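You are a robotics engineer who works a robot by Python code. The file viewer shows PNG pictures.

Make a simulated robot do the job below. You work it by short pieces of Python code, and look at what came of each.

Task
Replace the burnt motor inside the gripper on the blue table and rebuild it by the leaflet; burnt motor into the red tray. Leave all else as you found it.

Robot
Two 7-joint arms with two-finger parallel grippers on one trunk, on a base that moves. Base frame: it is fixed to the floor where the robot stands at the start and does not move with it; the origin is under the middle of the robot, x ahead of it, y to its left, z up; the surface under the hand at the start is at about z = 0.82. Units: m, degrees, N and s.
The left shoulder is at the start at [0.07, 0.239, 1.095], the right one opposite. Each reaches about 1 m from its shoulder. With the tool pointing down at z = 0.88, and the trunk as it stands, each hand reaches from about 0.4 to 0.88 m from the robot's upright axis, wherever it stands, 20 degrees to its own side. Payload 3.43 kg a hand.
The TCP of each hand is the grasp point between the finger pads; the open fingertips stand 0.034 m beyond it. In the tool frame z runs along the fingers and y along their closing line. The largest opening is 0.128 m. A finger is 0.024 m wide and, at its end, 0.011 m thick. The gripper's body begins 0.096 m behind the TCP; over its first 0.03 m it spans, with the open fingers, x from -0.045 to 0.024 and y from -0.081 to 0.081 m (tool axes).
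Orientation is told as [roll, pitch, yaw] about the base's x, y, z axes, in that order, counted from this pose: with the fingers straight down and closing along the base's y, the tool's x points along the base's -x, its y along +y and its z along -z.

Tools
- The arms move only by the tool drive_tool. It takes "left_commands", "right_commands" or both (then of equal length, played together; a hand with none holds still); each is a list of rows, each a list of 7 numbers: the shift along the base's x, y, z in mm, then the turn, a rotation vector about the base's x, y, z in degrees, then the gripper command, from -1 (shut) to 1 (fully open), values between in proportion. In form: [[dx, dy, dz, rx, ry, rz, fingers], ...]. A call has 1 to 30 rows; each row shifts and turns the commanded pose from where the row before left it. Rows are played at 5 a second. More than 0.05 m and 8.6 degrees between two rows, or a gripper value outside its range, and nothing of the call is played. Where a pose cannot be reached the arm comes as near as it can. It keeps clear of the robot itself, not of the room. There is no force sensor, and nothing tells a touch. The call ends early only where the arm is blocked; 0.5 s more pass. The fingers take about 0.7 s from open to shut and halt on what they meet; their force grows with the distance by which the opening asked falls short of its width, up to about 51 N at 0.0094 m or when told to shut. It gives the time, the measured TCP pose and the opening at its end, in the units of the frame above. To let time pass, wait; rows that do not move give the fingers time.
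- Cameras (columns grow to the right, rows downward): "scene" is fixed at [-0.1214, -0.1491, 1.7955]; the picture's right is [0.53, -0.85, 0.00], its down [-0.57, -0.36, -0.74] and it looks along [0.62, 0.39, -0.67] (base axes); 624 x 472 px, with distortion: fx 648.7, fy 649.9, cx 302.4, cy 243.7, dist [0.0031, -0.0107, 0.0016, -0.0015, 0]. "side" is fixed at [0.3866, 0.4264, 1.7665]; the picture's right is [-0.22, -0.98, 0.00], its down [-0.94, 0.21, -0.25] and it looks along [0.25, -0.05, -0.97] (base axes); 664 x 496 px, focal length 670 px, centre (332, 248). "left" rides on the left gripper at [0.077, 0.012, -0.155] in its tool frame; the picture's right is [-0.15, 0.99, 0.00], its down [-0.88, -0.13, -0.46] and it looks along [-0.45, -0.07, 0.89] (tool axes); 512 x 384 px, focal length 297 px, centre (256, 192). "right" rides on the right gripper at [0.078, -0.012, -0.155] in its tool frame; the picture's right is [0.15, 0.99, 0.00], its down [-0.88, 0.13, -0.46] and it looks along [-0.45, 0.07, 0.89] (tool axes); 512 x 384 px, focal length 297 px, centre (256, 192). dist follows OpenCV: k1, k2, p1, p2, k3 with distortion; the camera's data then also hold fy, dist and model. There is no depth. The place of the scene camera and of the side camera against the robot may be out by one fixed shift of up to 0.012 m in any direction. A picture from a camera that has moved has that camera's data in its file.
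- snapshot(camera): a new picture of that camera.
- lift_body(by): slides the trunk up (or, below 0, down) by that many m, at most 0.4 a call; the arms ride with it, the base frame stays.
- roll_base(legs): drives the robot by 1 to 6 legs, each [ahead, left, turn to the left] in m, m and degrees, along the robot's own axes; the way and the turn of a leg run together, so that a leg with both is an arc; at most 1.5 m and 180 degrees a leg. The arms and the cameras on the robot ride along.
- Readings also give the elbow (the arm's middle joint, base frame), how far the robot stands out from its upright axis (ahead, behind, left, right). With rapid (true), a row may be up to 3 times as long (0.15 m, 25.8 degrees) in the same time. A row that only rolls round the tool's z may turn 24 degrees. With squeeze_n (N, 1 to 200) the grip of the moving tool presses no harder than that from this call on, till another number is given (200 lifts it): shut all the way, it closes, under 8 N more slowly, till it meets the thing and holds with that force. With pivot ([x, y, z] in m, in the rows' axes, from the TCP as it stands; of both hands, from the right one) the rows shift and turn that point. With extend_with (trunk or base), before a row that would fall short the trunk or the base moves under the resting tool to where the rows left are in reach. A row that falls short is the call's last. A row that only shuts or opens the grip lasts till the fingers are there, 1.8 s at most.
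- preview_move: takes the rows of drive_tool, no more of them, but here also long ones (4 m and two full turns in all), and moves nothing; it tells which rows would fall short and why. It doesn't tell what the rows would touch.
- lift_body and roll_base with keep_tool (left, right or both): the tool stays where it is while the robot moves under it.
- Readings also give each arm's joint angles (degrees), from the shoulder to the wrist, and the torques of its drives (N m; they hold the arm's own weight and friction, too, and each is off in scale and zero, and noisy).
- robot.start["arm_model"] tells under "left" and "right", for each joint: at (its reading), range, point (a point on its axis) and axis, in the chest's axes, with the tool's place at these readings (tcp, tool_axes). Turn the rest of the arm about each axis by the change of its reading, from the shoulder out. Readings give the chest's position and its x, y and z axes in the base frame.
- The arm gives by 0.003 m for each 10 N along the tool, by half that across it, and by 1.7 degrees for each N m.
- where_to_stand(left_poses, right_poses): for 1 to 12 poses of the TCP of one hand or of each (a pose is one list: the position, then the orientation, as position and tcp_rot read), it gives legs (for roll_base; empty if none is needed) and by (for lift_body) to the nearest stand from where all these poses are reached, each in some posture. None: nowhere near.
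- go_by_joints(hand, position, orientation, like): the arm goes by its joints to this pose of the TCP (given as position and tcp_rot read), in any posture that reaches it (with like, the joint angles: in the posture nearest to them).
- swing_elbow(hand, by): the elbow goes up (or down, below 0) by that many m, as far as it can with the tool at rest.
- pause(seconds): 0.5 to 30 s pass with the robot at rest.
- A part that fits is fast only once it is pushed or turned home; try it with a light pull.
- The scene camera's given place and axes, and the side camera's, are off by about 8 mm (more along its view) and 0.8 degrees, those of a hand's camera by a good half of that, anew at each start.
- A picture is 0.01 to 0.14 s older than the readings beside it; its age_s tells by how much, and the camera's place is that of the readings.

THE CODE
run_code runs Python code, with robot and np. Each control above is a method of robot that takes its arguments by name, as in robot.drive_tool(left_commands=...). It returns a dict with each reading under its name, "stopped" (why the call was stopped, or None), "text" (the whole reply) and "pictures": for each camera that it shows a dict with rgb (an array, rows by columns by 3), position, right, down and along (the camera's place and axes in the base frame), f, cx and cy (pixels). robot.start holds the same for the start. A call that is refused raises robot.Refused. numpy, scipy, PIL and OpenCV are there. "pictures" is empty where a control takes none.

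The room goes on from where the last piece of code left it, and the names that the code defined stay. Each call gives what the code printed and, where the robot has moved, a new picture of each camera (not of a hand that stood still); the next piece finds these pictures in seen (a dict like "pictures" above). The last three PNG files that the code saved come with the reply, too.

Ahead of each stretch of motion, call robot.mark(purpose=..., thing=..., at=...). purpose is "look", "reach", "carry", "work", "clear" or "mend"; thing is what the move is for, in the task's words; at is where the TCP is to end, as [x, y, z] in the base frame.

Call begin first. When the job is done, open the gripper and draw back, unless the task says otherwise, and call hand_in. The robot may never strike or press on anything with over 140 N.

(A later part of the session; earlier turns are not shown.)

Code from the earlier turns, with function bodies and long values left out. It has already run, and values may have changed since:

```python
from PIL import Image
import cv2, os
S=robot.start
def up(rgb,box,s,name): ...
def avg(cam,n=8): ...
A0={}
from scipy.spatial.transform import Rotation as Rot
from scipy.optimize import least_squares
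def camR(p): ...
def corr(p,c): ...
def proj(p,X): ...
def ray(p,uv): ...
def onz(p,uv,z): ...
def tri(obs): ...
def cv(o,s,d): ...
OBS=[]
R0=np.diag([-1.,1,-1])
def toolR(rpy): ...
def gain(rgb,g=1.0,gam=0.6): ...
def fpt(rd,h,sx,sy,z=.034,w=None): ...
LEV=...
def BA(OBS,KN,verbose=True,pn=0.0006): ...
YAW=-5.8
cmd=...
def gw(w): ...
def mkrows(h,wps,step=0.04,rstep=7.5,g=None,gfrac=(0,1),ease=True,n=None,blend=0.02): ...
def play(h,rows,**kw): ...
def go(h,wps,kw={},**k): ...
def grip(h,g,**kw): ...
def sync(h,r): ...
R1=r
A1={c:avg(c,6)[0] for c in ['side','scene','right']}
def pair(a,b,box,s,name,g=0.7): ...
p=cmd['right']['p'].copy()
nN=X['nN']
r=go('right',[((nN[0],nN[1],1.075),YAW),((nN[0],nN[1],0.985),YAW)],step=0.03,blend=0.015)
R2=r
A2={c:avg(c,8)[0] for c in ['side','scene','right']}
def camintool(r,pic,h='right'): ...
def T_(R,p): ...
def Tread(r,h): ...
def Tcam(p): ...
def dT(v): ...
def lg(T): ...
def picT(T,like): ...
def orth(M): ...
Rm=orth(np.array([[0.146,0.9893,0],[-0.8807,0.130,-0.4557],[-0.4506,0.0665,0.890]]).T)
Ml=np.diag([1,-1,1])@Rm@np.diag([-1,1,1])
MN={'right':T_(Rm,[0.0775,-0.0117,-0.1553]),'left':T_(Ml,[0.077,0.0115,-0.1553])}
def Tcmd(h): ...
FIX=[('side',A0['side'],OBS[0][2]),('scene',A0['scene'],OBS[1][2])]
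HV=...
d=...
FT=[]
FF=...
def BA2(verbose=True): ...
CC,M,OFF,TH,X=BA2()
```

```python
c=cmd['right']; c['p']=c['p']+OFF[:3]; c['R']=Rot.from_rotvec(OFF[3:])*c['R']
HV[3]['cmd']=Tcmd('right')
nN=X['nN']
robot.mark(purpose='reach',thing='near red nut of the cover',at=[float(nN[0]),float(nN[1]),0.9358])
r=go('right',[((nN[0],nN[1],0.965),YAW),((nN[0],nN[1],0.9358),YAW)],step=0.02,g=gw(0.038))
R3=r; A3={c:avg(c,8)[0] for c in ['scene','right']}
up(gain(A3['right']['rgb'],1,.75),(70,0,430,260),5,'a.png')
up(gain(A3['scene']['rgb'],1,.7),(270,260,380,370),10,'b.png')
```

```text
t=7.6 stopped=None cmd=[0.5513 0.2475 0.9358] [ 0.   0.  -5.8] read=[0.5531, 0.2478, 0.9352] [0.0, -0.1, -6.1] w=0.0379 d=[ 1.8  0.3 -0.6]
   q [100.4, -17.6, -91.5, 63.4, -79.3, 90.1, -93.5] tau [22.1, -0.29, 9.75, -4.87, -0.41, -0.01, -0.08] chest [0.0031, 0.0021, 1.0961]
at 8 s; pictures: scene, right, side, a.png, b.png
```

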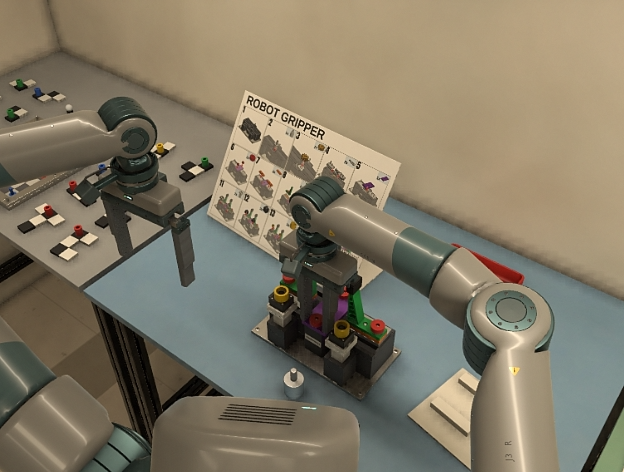

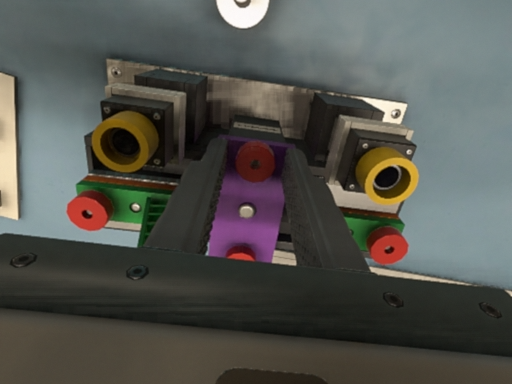

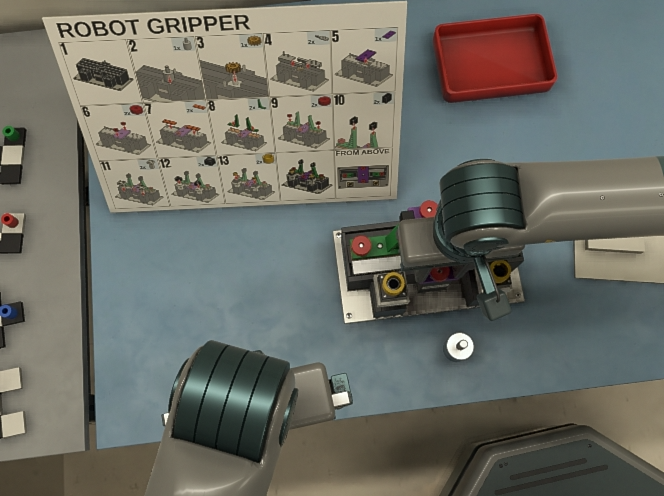

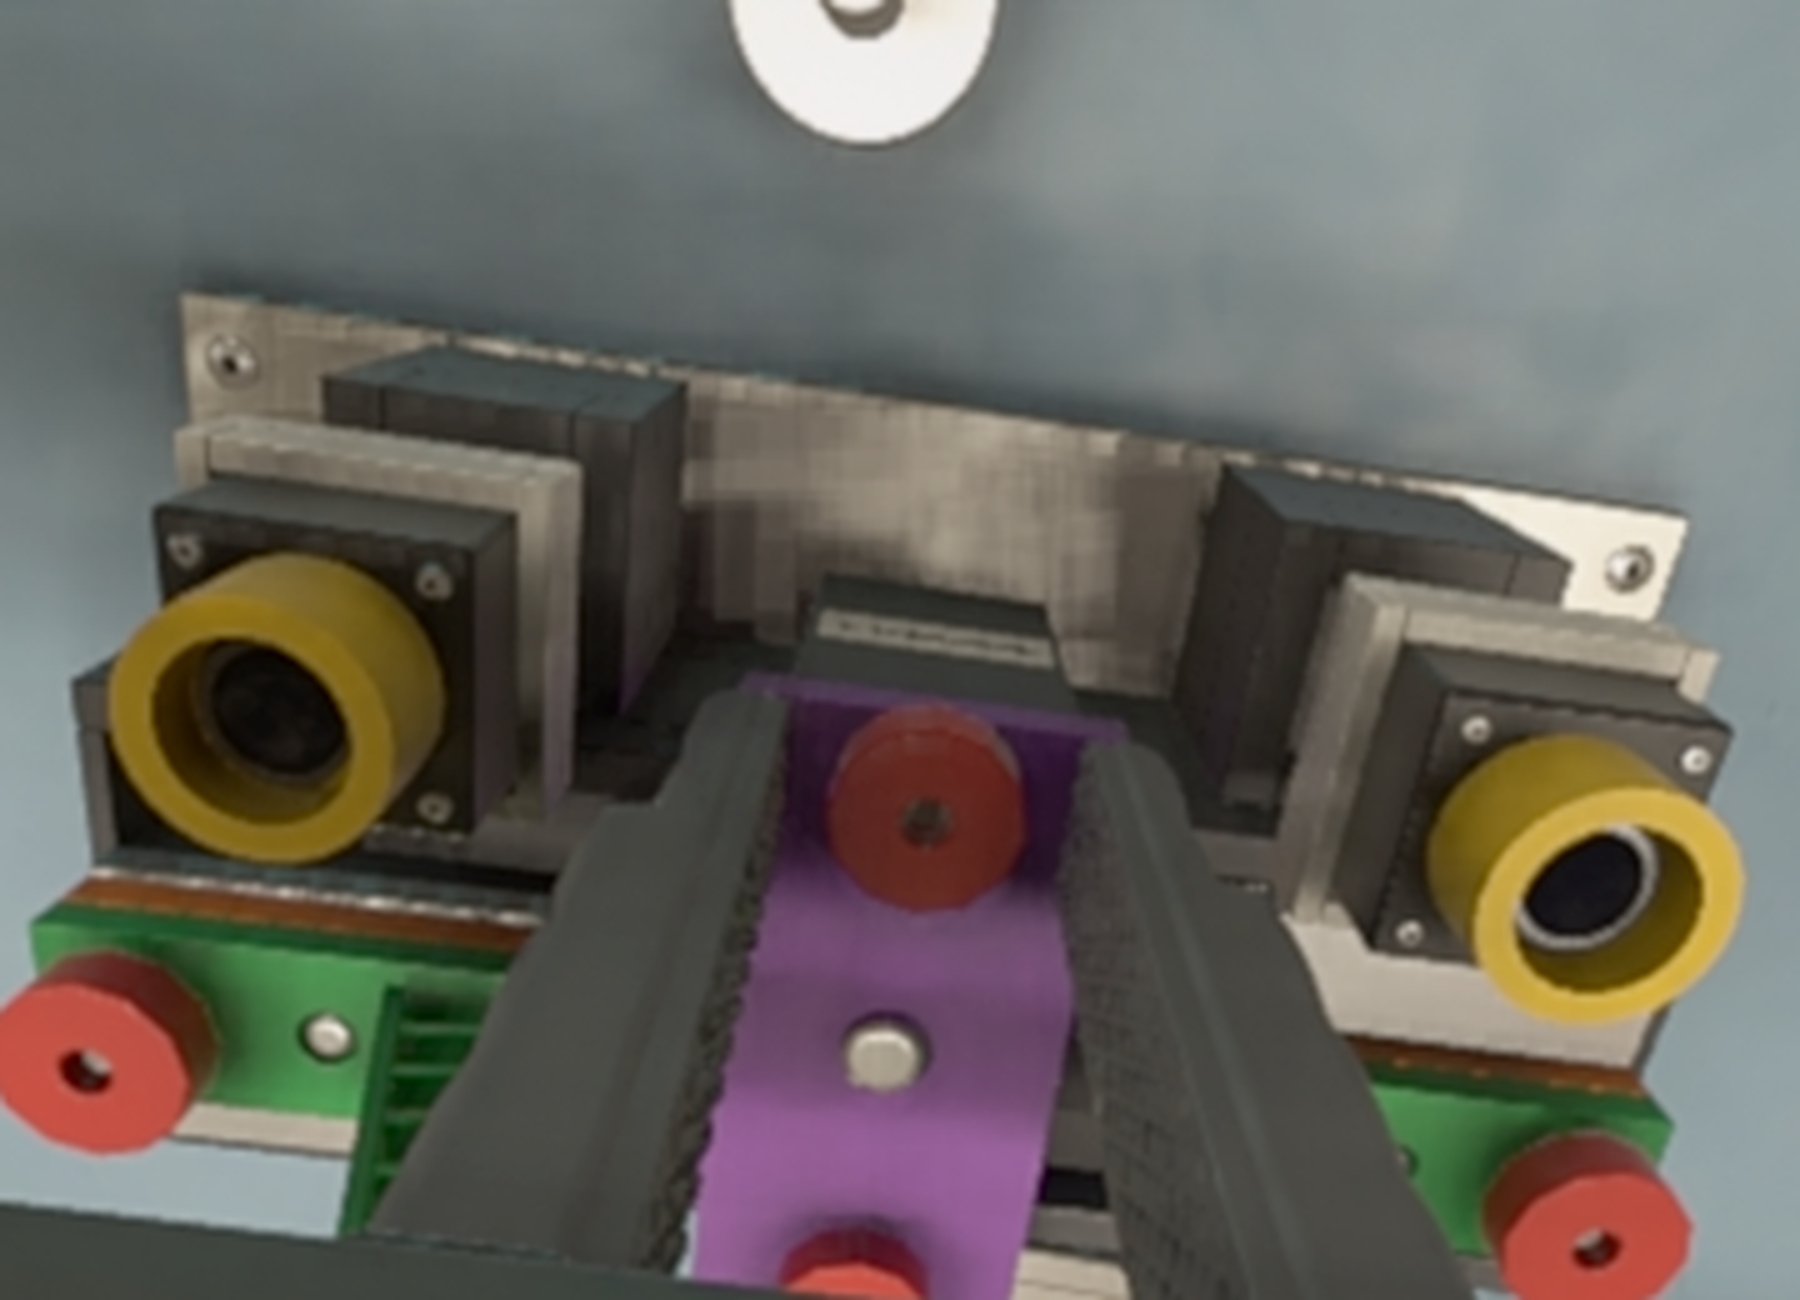

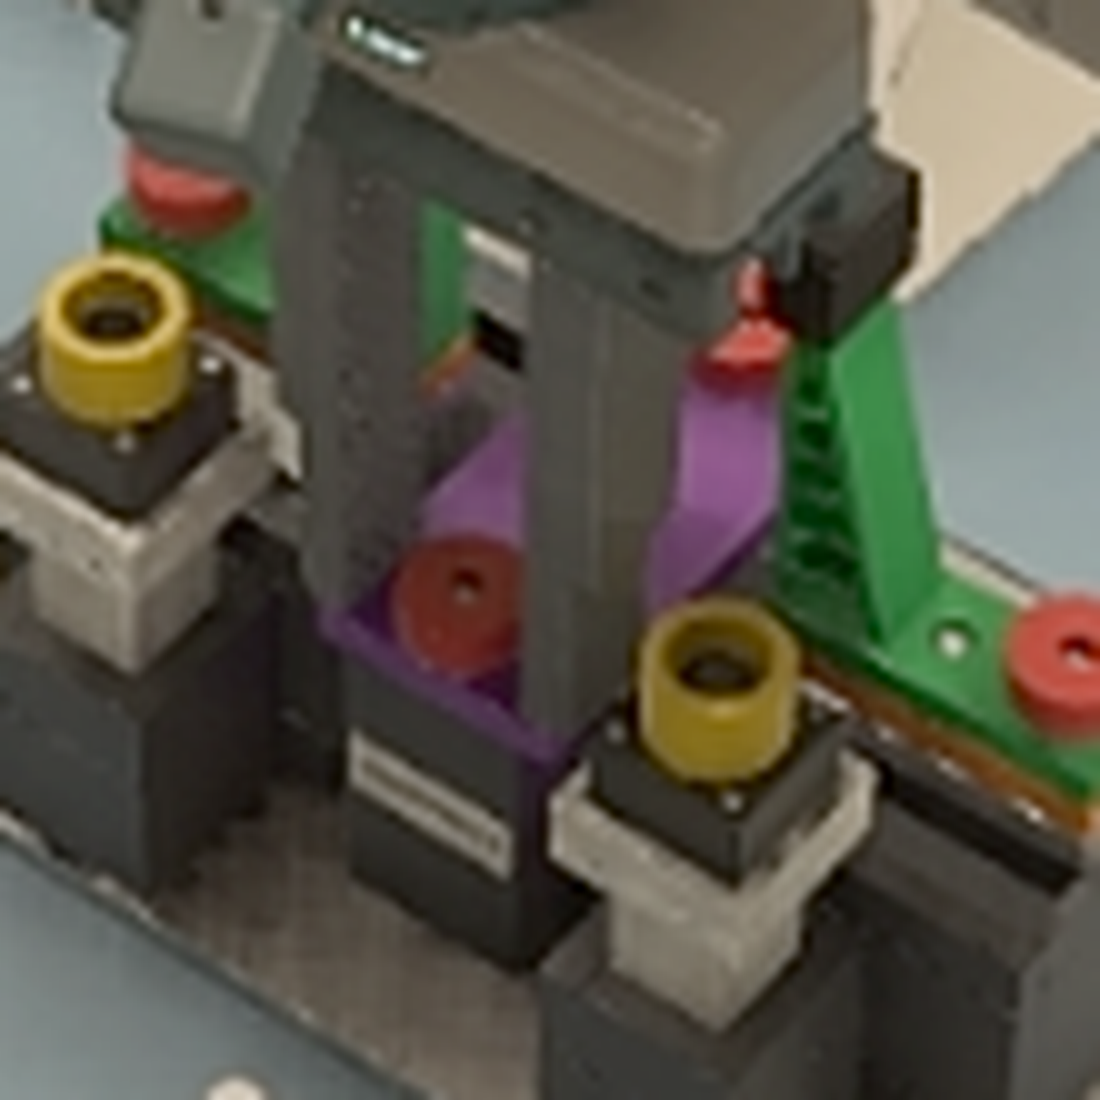

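```python
HV[3]['d'].update(cv((100,0),6,dict(qR1=(291,604),qR2=(509,635),qR3=(500,843),qL1=(1455,772),qL2=(1657,802),qL3=(1401,965),nR2=(153,1105),nL2=(1596,1293),pR2=(372,1085))))
HV[2]['d'].update(cv((190,0),6,dict(qR1=(335,353),qR2=(514,379),qR3=(493,565),qL1=(1320,478),qL2=(1499,497),qL3=(1258,659),nR2=(152,821),nL2=(1400,975),pR2=(316,816))))
d=cv((70,0),5,dict(sFR=(231,360),sFL=(1629,569),cFR=(181,293),cFL=(1688,518),nN=(925,821),shaft=(883,1056),yR=(252,727),yL=(1608,904),hNR=(73,681),qR1=(184,550),qR2=(433,583),qR3=(434,807),qL1=(1476,729),qL2=(1695,760),qL3=(1410,932),nR2=(86,1069),nL2=(1596,1248),pR2=(326,1037)))
HV.append(dict(h='right',pic=A3['right'],rd=R3,d=d,cmd=Tcmd('right')))
LEV.append(['qR1','qR2','qR3','qL1','qL2','qL3'])
CC,M,OFF,TH,X=BA2()
print('nN in tool',(np.linalg.inv(TH[-1])@np.r_[X['nN'],1]), X['nN'],X['nF'],X['shaft'],X['vNL'],X['hNR'],X['rFL'],X['b1NL'])
robot.mark(purpose='work',thing='pull near red nut off its pin',at=[float(nN[0]),float(nN[1]),0.945])
r=grip('right',-1,squeeze_n=35)
G_nN=avg('right',6)[0]
r=go('right',[(cmd['right']['p']+[0,0,0.008],YAW)],step=0.003,ease=False)
B={c:avg(c,6)[0] for c in ['scene','right']}
pair(G_nN['rgb'],B['right']['rgb'],(180,90,340,260),5,'a.png')
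pair(A3['scene']['rgb'],B['scene']['rgb'],(285,285,355,355),10,'b.png')
```

```text
side [ 5.398  -3.0517 13.8824] [ 0.2422 -0.3208  0.2326]
scene [10.4639  5.9894 16.9003] [ 0.6147 -0.6016  0.2276]
left [ 0.0759  0.0131 -0.1556] [-0.1301 -0.3026  0.074 ]
right [ 0.0695 -0.0099 -0.1528] [0.3867 0.0044 0.1911]
off [0.6015 0.0695 0.0552] [-0.0099 -0.0239 -0.0591] wx 0.01129753958126774
0 right [0.6306 0.0288 0.9973] [-0.06  0.12  0.07] -read [-0.   0.8 -0.4] -pic [-0.9 -0.2  1. ] -cmd None {}
1 left [0.4166 0.488  1.062 ] [-0.04  0.03  0.02] -read [ 0.2 -1.1  0.3] -pic [-0.6  1.1 -0.5] -cmd None {}
2 right [0.572  0.1867 1.0447] [-2.89 -1.02 -7.64] -read [0.8 0.2 1. ] -pic [ 0.6 -0.2 -0.6] -cmd None {'vNR': 1.0, 'hNR': 0.9, 'nL2': 0.6}
3 right [0.5481 0.2452 0.9884] [-0.25  0.14 -5.82] -read [0.4 0.6 0.4] -pic [-0.4 -0.1 -0.6] -cmd [-0.  -0.   0.2] {'yR': 0.8, 'vNR': 0.8}
4 right [0.5526 0.2476 0.9357] [ 0.05 -0.11 -5.89] -read [-0.5 -0.2  0.5] -pic [-0.  -0.6 -0.4] -cmd [ 1.3  0.2 -0.1] {}
FT [[0.0, -0.2], [-0.1, -0.3], [0.0, -0.3], [-0.3, -0.0], [-0.0, -0.1], [0.1, 0.1], [-0.2, -0.0], [0.0, 0.2], [0.3, 1.6], [0.0, 0.1]]
FF [[-0.2, -1.6], [-0.5, -0.0], [-0.0, -0.4], [-0.0, -0.8], [0.0, -0.2], [-0.1, 0.1]]
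nN in tool [ 0.0015 -0.0004  0.0228  1.    ] [0.5511 0.2474 0.9129] [0.6339 0.2391 0.9127] [0.5928 0.2429 0.9011] [0.5438 0.2742 0.8986] [0.5442 0.1309 0.8904] [0.6598 0.0014 0.8217] [ 0.6239 -0.004   0.8338]
t=8.4 stopped=None cmd=[0.5513 0.2475 0.9358] [ 0.   0.  -5.8] read=[0.5529, 0.2475, 0.9352] [0.0, 0.0, -6.1] w=0.0244 d=[ 1.6  0.  -0.6]
   q [100.4, -17.6, -91.5, 63.3, -79.3, 90.2, -93.5] tau [22.03, -0.16, 8.9, -5.86, -0.45, -0.55, 0.12] chest [0.0029, 0.0019, 1.0961]
t=9.2 stopped=None cmd=[0.5513 0.2475 0.9438] [ 0.   0.  -5.8] read=[0.5529, 0.2475, 0.9352] [-0.1, 0.0, -6.1] w=0.0244 d=[ 1.6  0.  -8.6]
   q [100.5, -17.5, -91.4, 63.7, -79.2, 90.2, -93.2] tau [31.34, 3.44, 15.45, -6.14, -0.41, -0.33, 0.03] chest [0.0037, 0.0022, 1.0938]
at 9 s; pictures: scene, right, side, a.png, b.png
```

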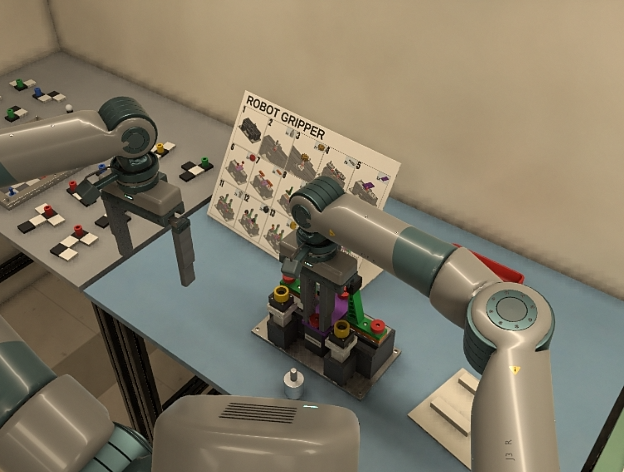

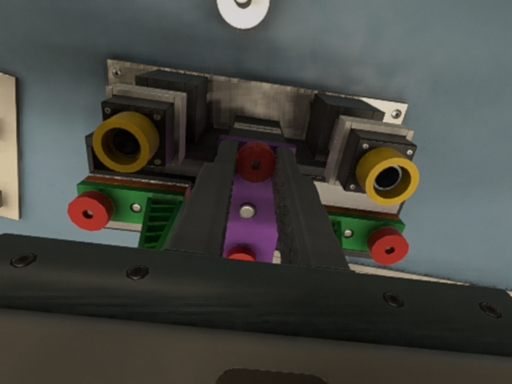

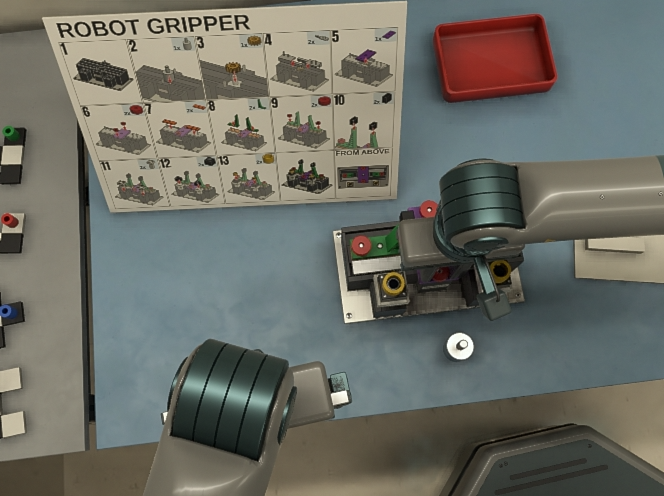

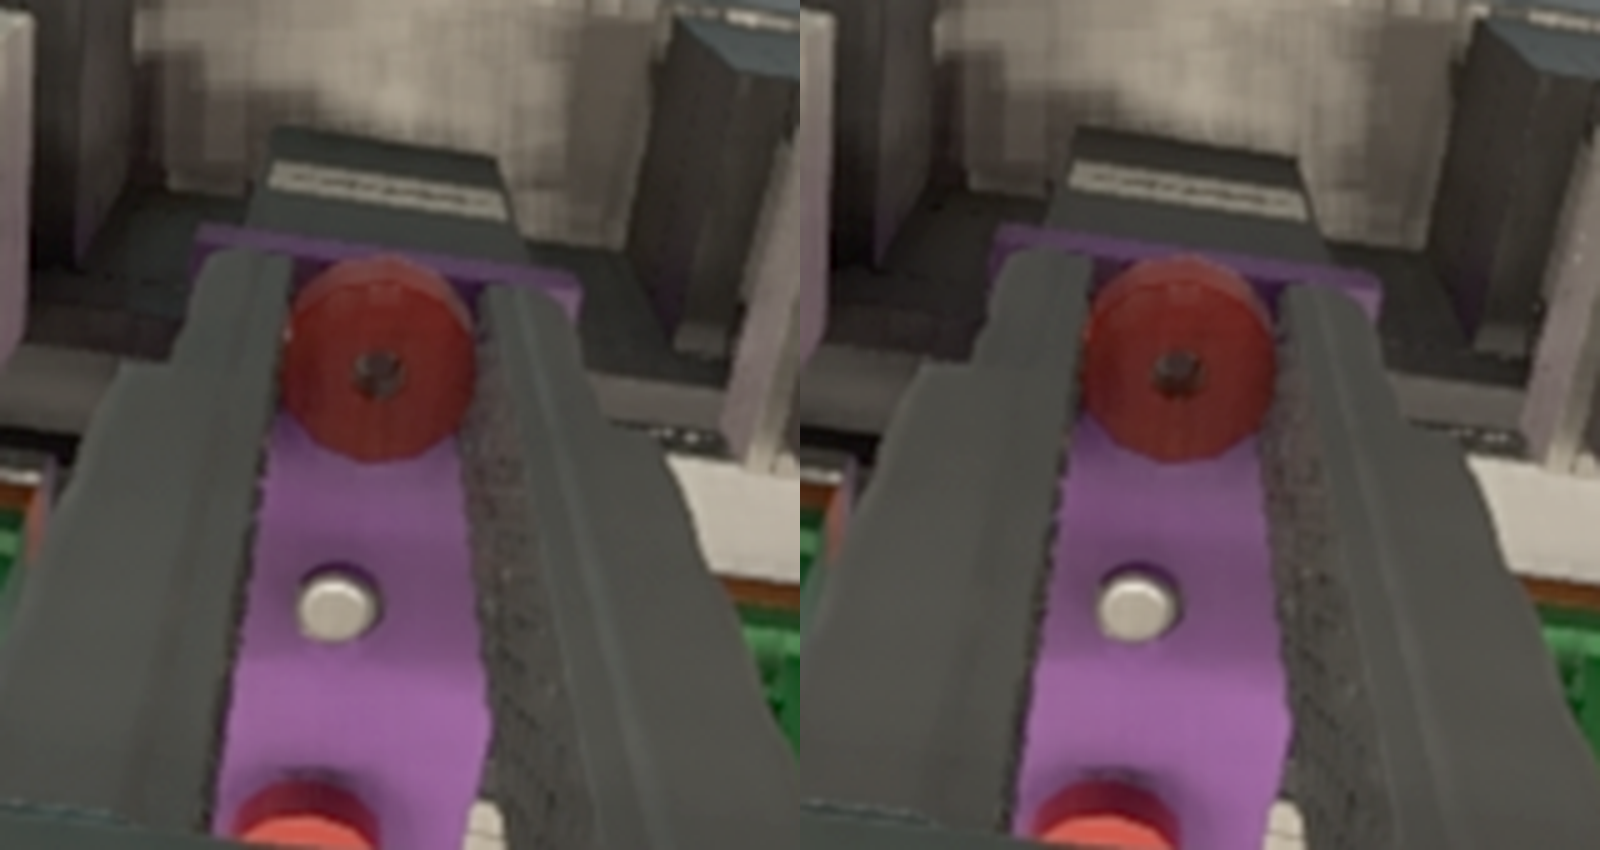

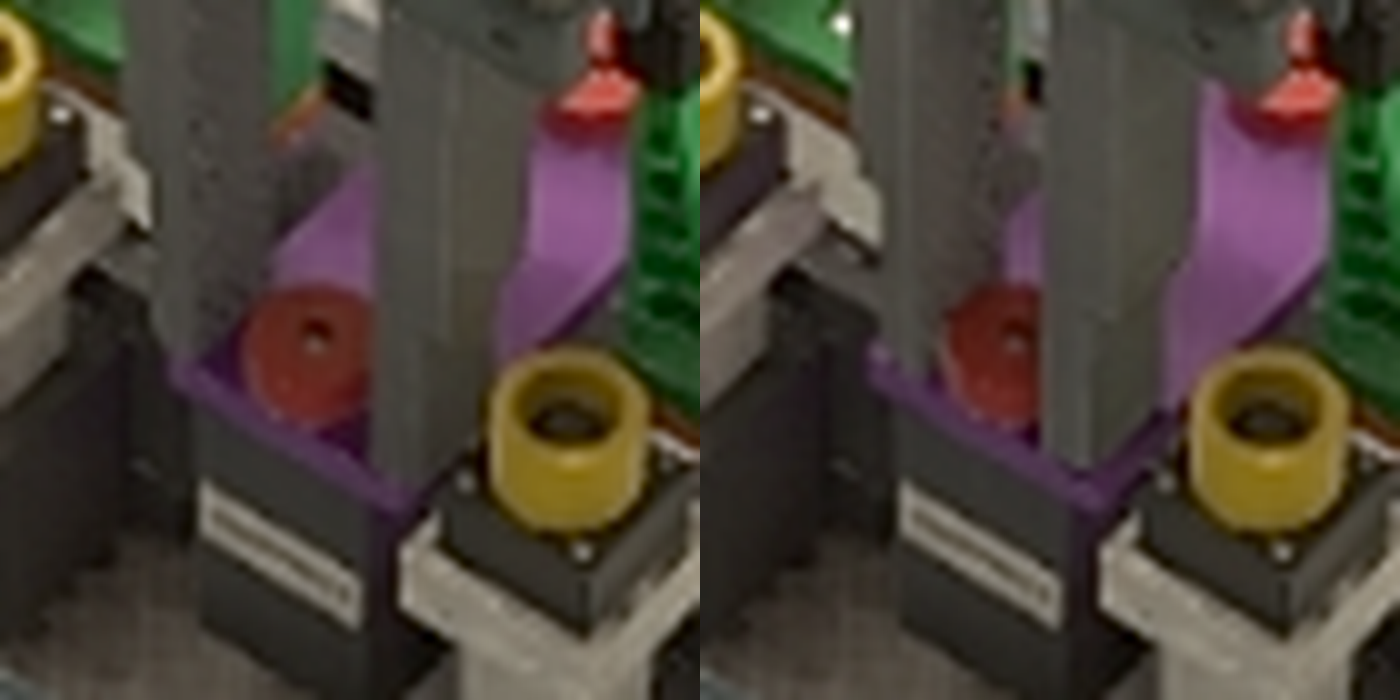

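```python
def up2(rgb,box,s):
    im=Image.fromarray(rgb).crop(box); return im.resize((int(im.width*s),int(im.height*s)),Image.BICUBIC)
def sharp(rgb,a=1.2,s=0.9):
    f=rgb.astype(float); return np.clip(f+a*(f-cv2.GaussianBlur(f,(0,0),s)),0,255).astype(np.uint8)
sd=sharp(A0['side']['rgb'],.6); sc=sharp(A0['scene']['rgb'],.6)
o=Image.new('RGB',(1560,780*2-200))
o.paste(up2(sd,(88,100,153,160),12),(0,0)); o.paste(up2(sd,(270,92,335,152),12),(780,0))
o.paste(up2(sc,(218,145,263,190),14),(0,720)); o.paste(up2(sc,(298,188,348,238),13),(780,720))
o.save('a.png')
```

```text
at 9 s; pictures: a.png
```

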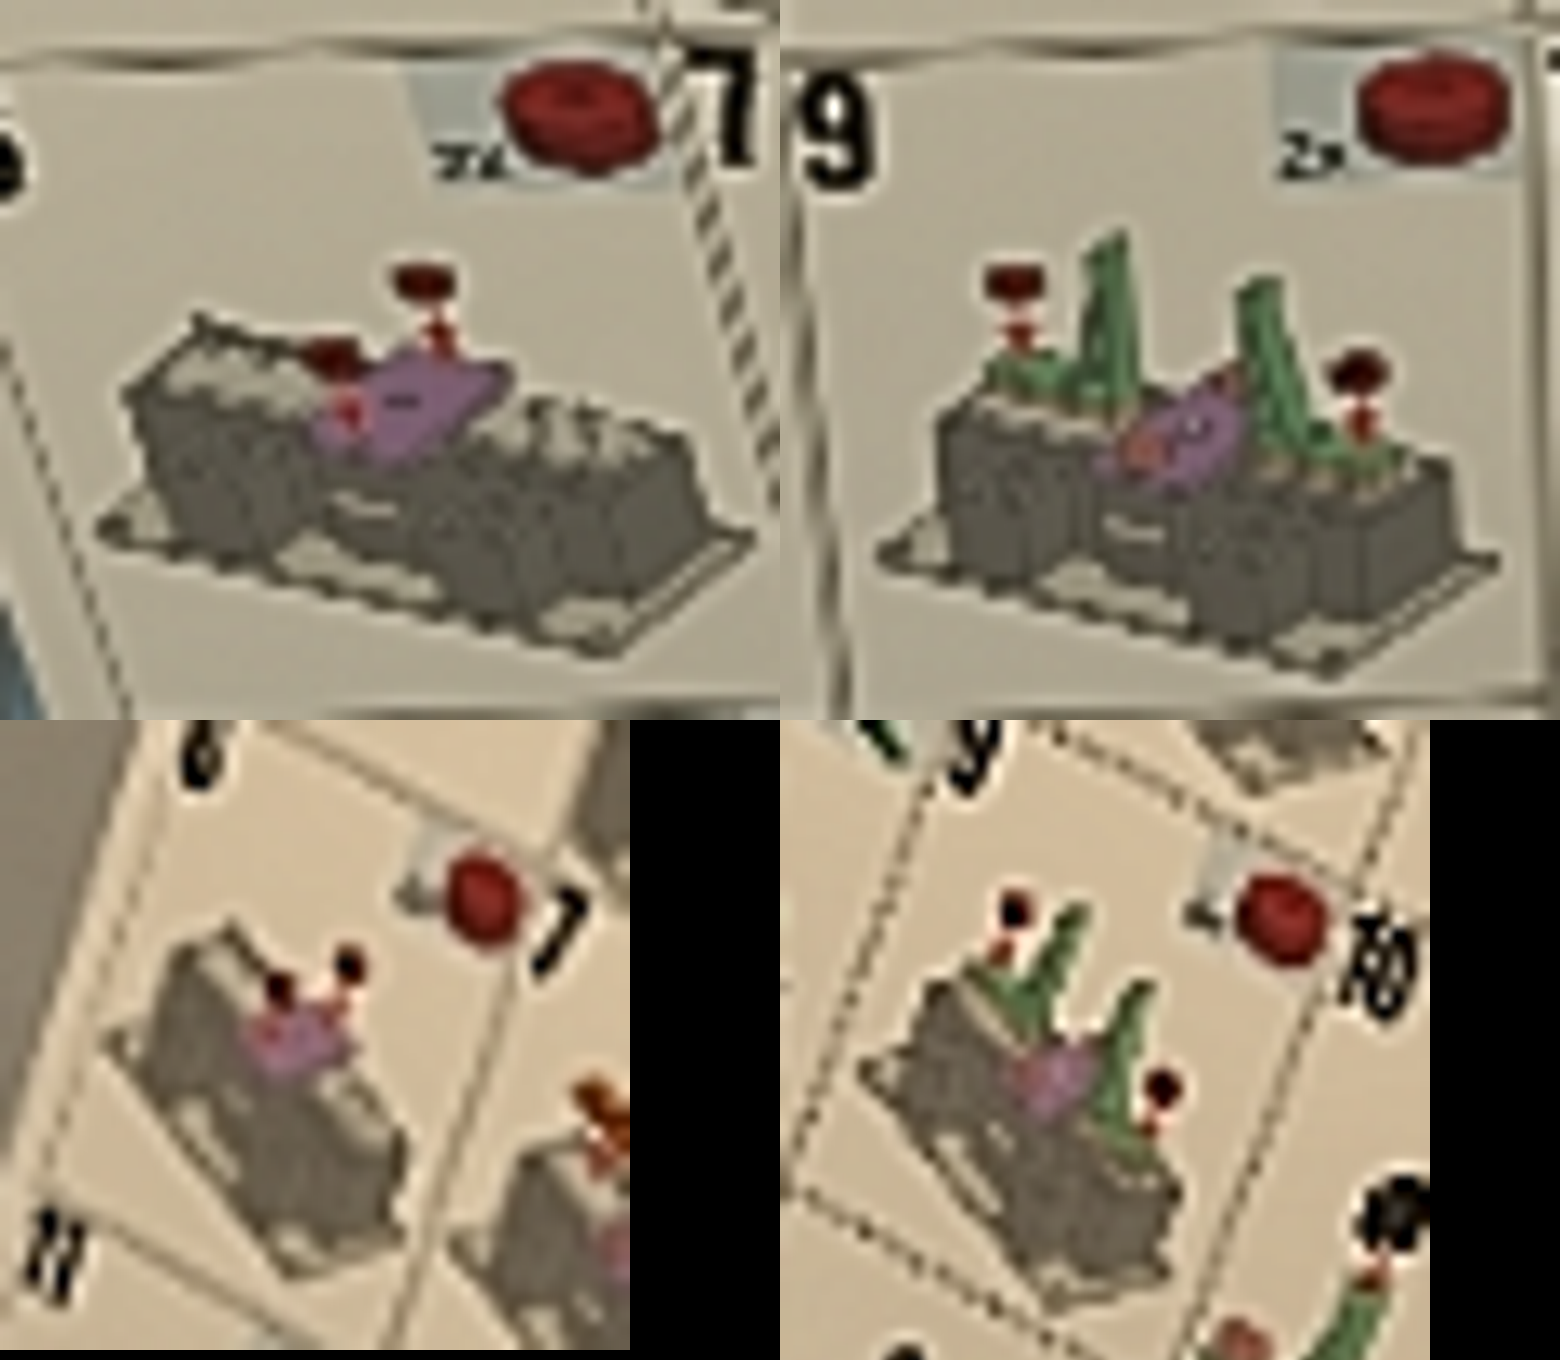

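```python
for i in range(3):
    r=go('right',[(cmd['right']['p']+[0,0,0.004],YAW)],step=0.004,ease=False)
    if r['right_position'][2]>0.941 or r['stopped']: break
B={c:avg(c,6)[0] for c in ['scene','right']}
pair(G_nN['rgb'],B['right']['rgb'],(190,100,330,230),5,'a.png')
```

```text
t=10.5 stopped=None cmd=[0.5513 0.2475 0.9478] [ 0.   0.  -5.8] read=[0.5527, 0.2476, 0.9501] [-0.2, 0.1, -6.0] w=0.022 d=[1.4 0.1 2.3]
   q [101.5, -17.7, -90.6, 62.8, -78.5, 91.3, -93.7] tau [23.9, 0.47, 11.87, -4.63, -0.33, -1.78, 0.04] chest [0.0035, 0.0018, 1.0942]
at 11 s; pictures: scene, right, side, a.png
```

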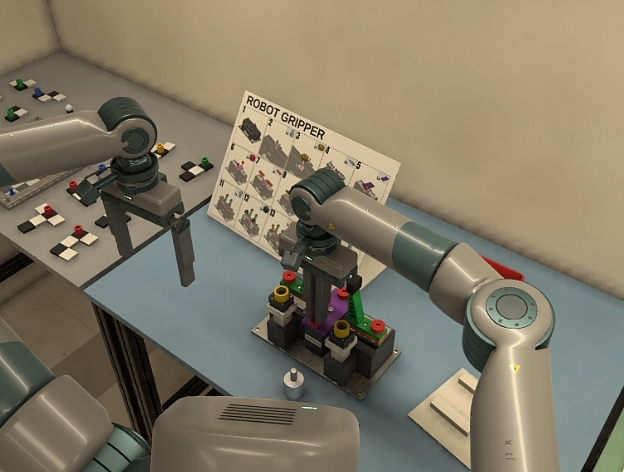

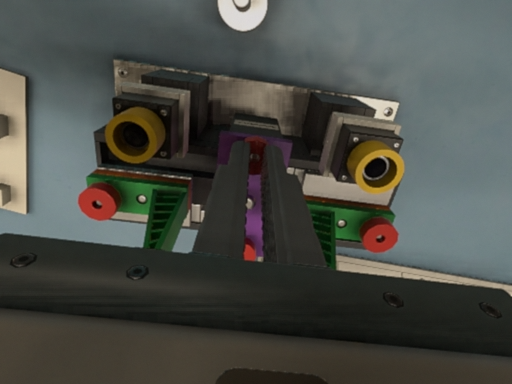

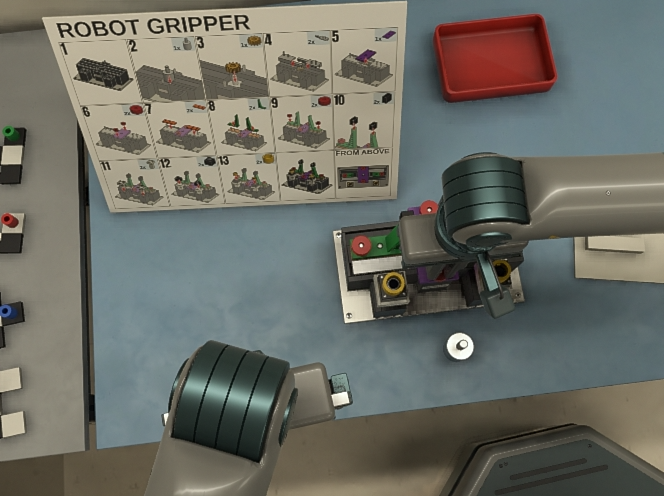

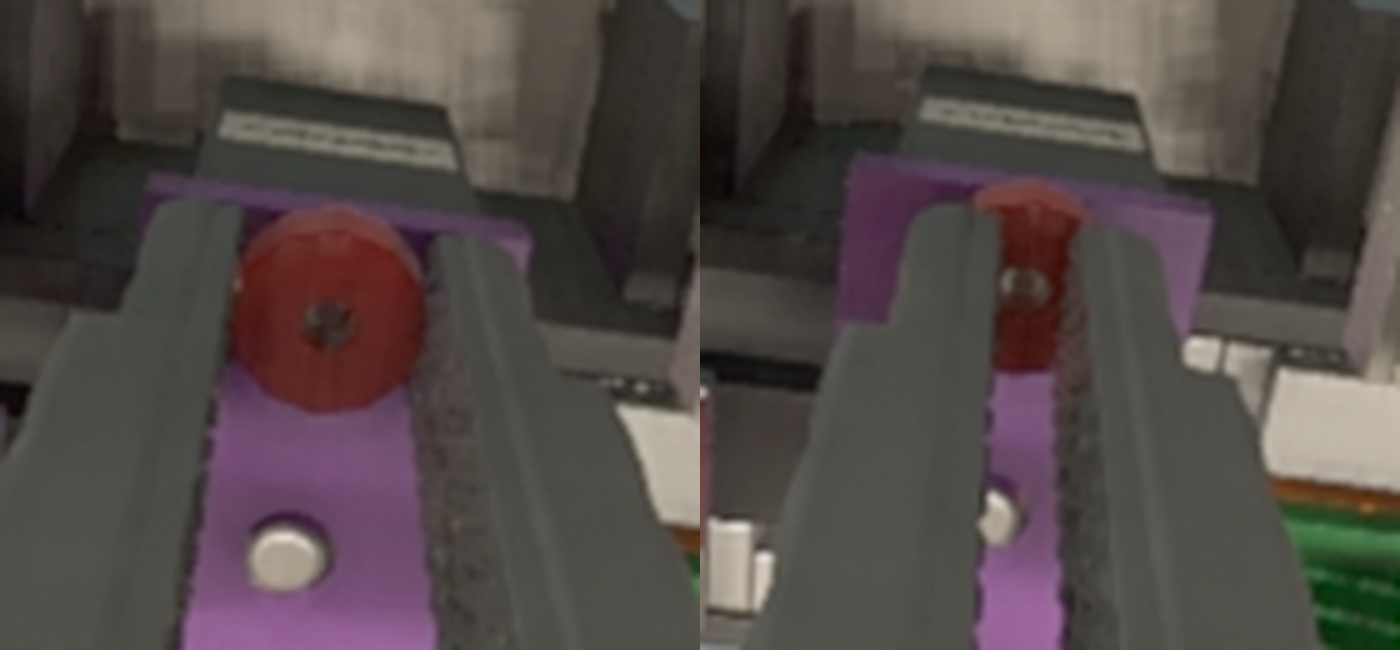

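```python
pN=np.array([0.5499,0.2474,0.9346])
robot.mark(purpose='mend',thing='grip the near red nut anew',at=pN.tolist())
rows=[[0,0,0,0,0,0,gw(0.036)]]
r=play('right',rows)
r=go('right',[(pN,YAW)],step=0.008,ease=False)
r=grip('right',-1,squeeze_n=200)
G_nN=avg('right',8)[0]
robot.mark(purpose='work',thing='turn the near red nut loose',at=pN.tolist())
r=go('right',[(pN+[0,0,0.002],YAW+15)],rstep=5,ease=False)
B={c:avg(c,8)[0] for c in ['scene','right']}
pair(G_nN['rgb'],B['right']['rgb'],(215,125,295,200),10,'a.png',g=0.55)
```

```text
t=11.8 stopped=None cmd=[0.5513 0.2475 0.9478] [ 0.   0.  -5.8] read=[0.5532, 0.2481, 0.9477] [0.1, 0.3, -5.8] w=0.0359 d=[ 1.9  0.6 -0.1]
   q [101.2, -17.7, -90.7, 62.7, -78.6, 91.0, -93.9] tau [23.32, 2.16, 10.22, -5.12, -0.54, -0.43, 0.08] chest [0.0043, 0.0026, 1.0942]
t=12.6 stopped=None cmd=[0.5499 0.2474 0.9346] [ 0.   0.  -5.8] read=[0.552, 0.2477, 0.9352] [0.1, 0.3, -5.9] w=0.0357 d=[2.1 0.3 0.6]
   q [100.3, -17.6, -91.3, 63.4, -79.2, 90.2, -93.4] tau [21.71, 0.75, 9.23, -3.13, -0.5, -0.17, -0.02] chest [0.0043, 0.0025, 1.0944]
t=13.1 stopped=None cmd=[0.5499 0.2474 0.9346] [ 0.   0.  -5.8] read=[0.5518, 0.2472, 0.9352] [0.0, 0.2, -5.9] w=0.0242 d=[ 1.9 -0.2  0.6]
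   q [100.3, -17.6, -91.4, 63.4, -79.3, 90.2, -93.4] tau [20.02, -0.17, 8.18, -4.11, -0.33, -0.31, -0.12] chest [0.004, 0.0022, 1.0943]
t=14.4 stopped=None cmd=[0.5499 0.2474 0.9366] [0.  0.  9.2] read=[0.552, 0.2477, 0.9353] [-0.2, 0.0, 8.6] w=0.0242 d=[ 2.1  0.3 -1.3]
   q [100.0, -17.7, -90.8, 63.4, -80.0, 90.9, -107.8] tau [22.48, -0.76, 11.89, -3.28, 0.18, -0.65, -0.06] chest [0.0046, 0.0023, 1.0943]
at 14 s; pictures: scene, right, side, a.png
```

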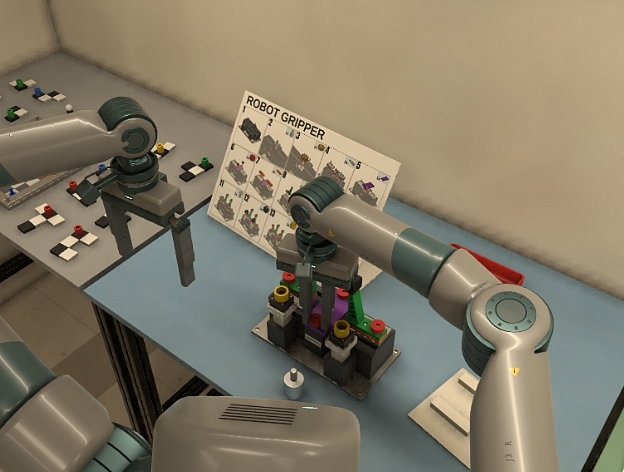

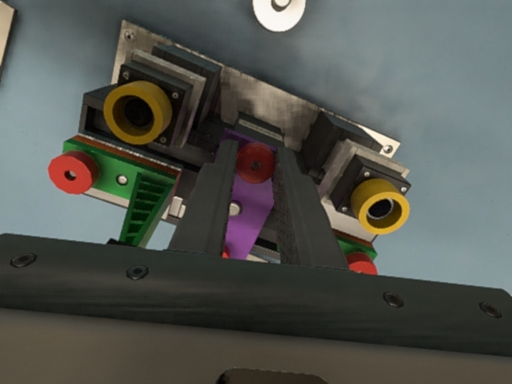

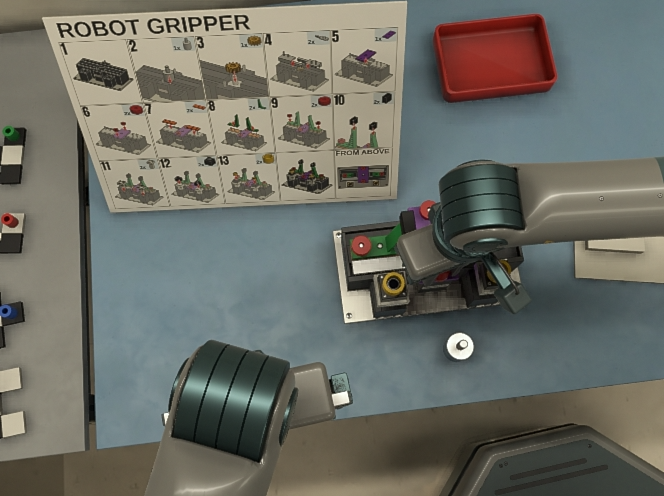

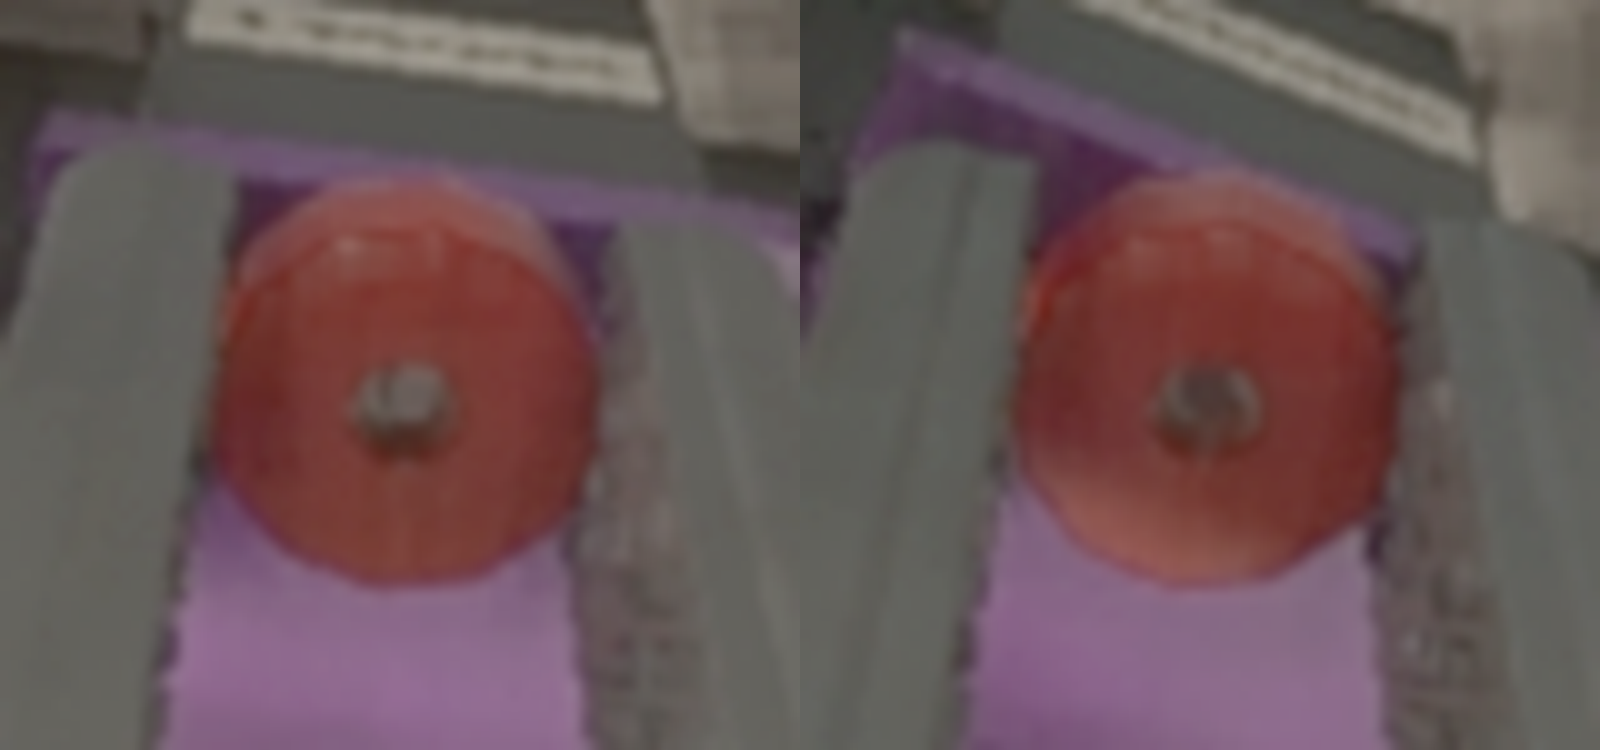

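```python
from scipy.ndimage import map_coordinates
def circ(c,r,n=48,a0=0,a1=360):
    a=np.radians(np.linspace(a0,a1,n,endpoint=False)); 
    return np.c_[c[0]+r*np.cos(a),c[1]+r*np.sin(a),np.full(n,c[2])], np.c_[-np.sin(a),np.cos(a),0*a]
def seg(a,b,n=20,t0=.03,t1=.97):
    t=np.linspace(t0,t1,n)[:,None]; a=np.array(a);b=np.array(b); return a+(b-a)*t, np.tile((b-a)/np.linalg.norm(b-a),(n,1))
def fingermask(w,h='right'):
    m=np.zeros((384,512),np.uint8); q=picT(M[h],A0[h])
    for sy in (1,-1):
        P=np.array([[sx*.013,sy*(w/2+t),z] for sx in(1,-1) for t,z in((-.001,.035),(.013,.035),(-.001,-.09),(.02,-.09),(.02,-.003))])
        cv2.fillConvexPoly(m,cv2.convexHull(np.round(proj(q,P)).astype(np.int32)),1)
    cv2.fillConvexPoly(m,np.array([[0,230],[512,285],[512,384],[0,384]] if h=='right' else [[0,290],[512,235],[512,384],[0,384]],np.int32),1)
    return cv2.dilate(m,np.ones((3,3),np.uint8))
def edges(img,q,P,Tn,rng,mask=None,thr=6):
    uv=proj(q,P); t=proj(q,P+Tn*1e-4)-uv; t/=np.linalg.norm(t,axis=1)[:,None]; n=np.c_[-t[:,1],t[:,0]]
    s=np.arange(-rng-.5,rng+.51,0.125); out=np.full(len(P),np.nan)
    prof=0
    for o in (-.7,0,.7):
        xy=uv[:,None,:]+n[:,None,:]*s[None,:,None]+t[:,None,:]*o-0.5
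        prof=prof+np.stack([map_coordinates(img[...,k],[xy[...,1],xy[...,0]],order=3,prefilter=False,mode='nearest') for k in range(img.shape[2])],-1)/3
    g=np.linalg.norm(prof[:,8:]-prof[:,:-8],axis=2); sg=s[4:-4]
    for i in range(len(P)):
        if not(3<uv[i,0]<img.shape[1]-3 and 3<uv[i,1]<img.shape[0]-3): continue
        if mask is not None and mask[int(uv[i,1]),int(uv[i,0])]: continue
        j=g[i].argmax()
        if 0<j<len(sg)-1 and g[i,j]>thr: out[i]=sg[j]
    return uv+n*out[:,None],n
def fitcurves(pic,camf,curvef,x0,prior=None,mask=None,rngs=(3,2,1.25,1.25),img=None,sig=0.25):
    img=pic['rgb'].astype(float) if img is None else img; x=np.array(x0,float)
    for rng in rngs:
        P,Tn=curvef(x); e,n=edges(img,camf(x),P,Tn,rng,mask); ok=~np.isnan(e[:,0])
        def res(y):
            r=((proj(camf(y),curvef(y)[0])[ok]-e[ok])*n[ok]).sum(1)/sig
            return r if prior is None else np.r_[r,prior(y)]
        o=least_squares(res,x,loss='cauchy',x_scale=1e-3); x=o.x
    rr=o.fun[:ok.sum()]*sig
    return x,int(ok.sum()),float(np.median(np.abs(rr)))
def cat(cs): return np.vstack([c[0] for c in cs]),np.vstack([c[1] for c in cs])
# radii of the yellow rings from the reference views
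for j in (2,3,4):
    q=picT(TH[j]@M['right'],HV[j]['pic']); mk=fingermask(HV[j]['rd']['right_gripper_width'])
    for k in('yR','yL'):
        x,n,e=fitcurves(HV[j]['pic'],lambda x:q,lambda x:cat([circ([x[0],x[1],X[k][2]],x[2]),circ([x[0],x[1],X[k][2]],x[3])]),[*X[k][:2],.0145,.0102],mask=mk,rngs=(2,1.5,1,1))
        print(j,k,x,X[k],n,e)
def overlay(pic,q,P,box,s,name=None,g=.7):
    im=np.array(Image.fromarray(gain(pic['rgb'],1,g)).crop(box).resize((int((box[2]-box[0])*s),int((box[3]-box[1])*s)),Image.LANCZOS))
    for u,v in proj(q,P): cv2.circle(im,(int(round((u-box[0])*s-.5)),int(round((v-box[1])*s-.5))),1,(0,255,255),-1)
    if name: Image.fromarray(im).save(name)
    return im
```

```text
2 yR [0.528  0.1839 0.0131 0.009 ] [0.5278 0.1838 0.9551] 92 0.12124062298970296
2 yL [0.5415 0.3149 0.013  0.009 ] [0.5407 0.3147 0.9549] 87 0.015086007631058053
3 yR [0.5282 0.1838 0.013  0.009 ] [0.5278 0.1838 0.9551] 91 0.12024753322966102
3 yL [0.5414 0.3149 0.013  0.009 ] [0.5407 0.3147 0.9549] 88 0.12282244846694795
4 yR [0.5283 0.1837 0.013  0.0091] [0.5278 0.1838 0.9551] 90 0.12488088325904687
4 yL [0.54   0.3147 0.0141 0.0104] [0.5407 0.3147 0.9549] 37 0.2024134987775887
at 14 s; pictures: none, as the robot has not moved
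```

```python
YR=np.array([.5282,.1838,.9551]); YL=np.array([.5414,.3149,.9551])
def modelcurves(jaws=True):
    cs=[circ(YR,.013,40),circ(YR,.009,30),circ(YL,.013,40),circ(YL,.009,30),seg(X['cFR'],X['cFL'],40),seg(X['cFR'],X['cBR'],10,.02,.35),seg(X['cFL'],X['cBL'],10,.02,.35)]
    if jaws: cs+=[circ(JR,.0125,24),circ(JL,.0125,24)]
    return cat(cs)
JR=X['nR2'].copy(); JL=X['nL2'].copy()
def rpy(T): return Rot.from_matrix(T[:3,:3]@R0).as_euler('xyz',degrees=True)
def track(pic,w,T0=None,h='right',jaws=True,extra=None,verbose=True,mask=None):
    T0=Tcam(pic)@np.linalg.inv(MN[h]) if T0 is None else T0
    Tp=Tcam(pic)@np.linalg.inv(MN[h])
    C=modelcurves(jaws)
    if extra is not None: C=cat([C,extra])
    mk=fingermask(w,h) if mask is None else mask; best=None
    for Ts in (T0,Tp):
        pr=lambda x: lg(np.linalg.inv(Tp)@Ts@dT(x))/np.r_[[.002]*3,[np.radians(.2)]*3]
        x,n,e=fitcurves(pic,lambda x:picT(Ts@dT(x)@M[h],pic),lambda x:C,np.zeros(6),pr,mk,rngs=(3,2,1.5,1,1))
        if best is None or n/(e+.1)>best[1]/(best[2]+.1): best=(Ts@dT(x),n,e)
    T,n,e=best
    if verbose: print('track',T[:3,3],np.round(rpy(T),2),'tip',(T@[0,0,.028,1])[:3],'n',n,'err',round(e,2))
    return T
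for j in (2,3,4):
    print(TH[j][:3,3],np.round(rpy(TH[j]),2)); track(HV[j]['pic'],HV[j]['rd']['right_gripper_width'],TH[j])
TG_nN=track(G_nN,.0242); TB=track(B['right'],.0242)
def inhand(pic,c0,r,w,h='right',a0=0,a1=360,fixr=True,img=None,extra=None,mask='f'):
    q=picT(M[h],pic); mk=fingermask(w,h) if isinstance(mask,str) else mask
    f=lambda x: circ(x,r,60,a0,a1) if extra is None else cat([circ(x,r,60,a0,a1),circ(x,extra,20)])
    x,n,e=fitcurves(pic,lambda x:q,f,c0,lambda x:(x-c0)/.003,mk,rngs=(2.5,1.5,1,1),img=img)
    print('inhand',np.round(x*1000,2),n,round(e,2)); return x
for p in (G_nN,B['right']): inhand(p,np.array([0,0,.022]),.0125,.0242)
```

```text
[0.572  0.1867 1.0447] [-2.89 -1.02 -7.64]
track [0.5723 0.1869 1.045 ] [-3.   -0.96 -7.5 ] tip [0.5726 0.1854 1.017 ] n 209 err 0.12
[0.5481 0.2452 0.9884] [-0.25  0.14 -5.82]
track [0.5481 0.2452 0.9884] [-0.25  0.17 -5.79] tip [0.548  0.2451 0.9604] n 223 err 0.13
[0.5526 0.2476 0.9357] [ 0.05 -0.11 -5.89]
track [0.5525 0.2477 0.9357] [ 0.06 -0.08 -5.91] tip [0.5525 0.2478 0.9077] n 220 err 0.14
track [0.5514 0.2475 0.9357] [ 0.08  0.11 -5.94] tip [0.5513 0.2476 0.9077] n 229 err 0.16
track [0.5515 0.2476 0.9358] [-0.09 -0.04  8.63] tip [0.5515 0.2476 0.9078] n 210 err 0.14
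inhand [-0.33  0.24 23.89] 29 0.16
inhand [ 0.44  0.07 22.36] 29 0.14
at 14 s; pictures: none, as the robot has not moved
```

```python
rows=mkrows('right',[(pN+[0,0,0.005],YAW+72)],rstep=8,ease=False)
print(robot.preview_move(right_commands=rows)['text'])
r=play('right',rows)
B={c:avg(c,8)[0] for c in ['scene','right']}
TB=track(B['right'],.0242)
pair(G_nN['rgb'],B['right']['rgb'],(215,125,295,200),8,'a.png',g=0.55)
```

```text
every row is in reach
t=16.6 stopped=None cmd=[0.5499 0.2474 0.9396] [ 0.   0.  66.2] read=[0.5502, 0.2492, 0.9365] [-0.3, 0.0, 66.2] w=0.0242 d=[ 0.3  1.8 -3.1]
   q [98.5, -17.6, -88.4, 63.9, -82.6, 92.5, -164.7] tau [27.7, 2.86, 13.92, -4.22, -0.62, 0.34, -0.02] chest [0.0054, 0.0026, 1.0957]
track [0.5518 0.2478 0.9358] [ 0.32 -1.07 66.06] tip [0.5518 0.2484 0.9078] n 90 err 0.17
at 17 s; pictures: scene, right, side, a.png
```

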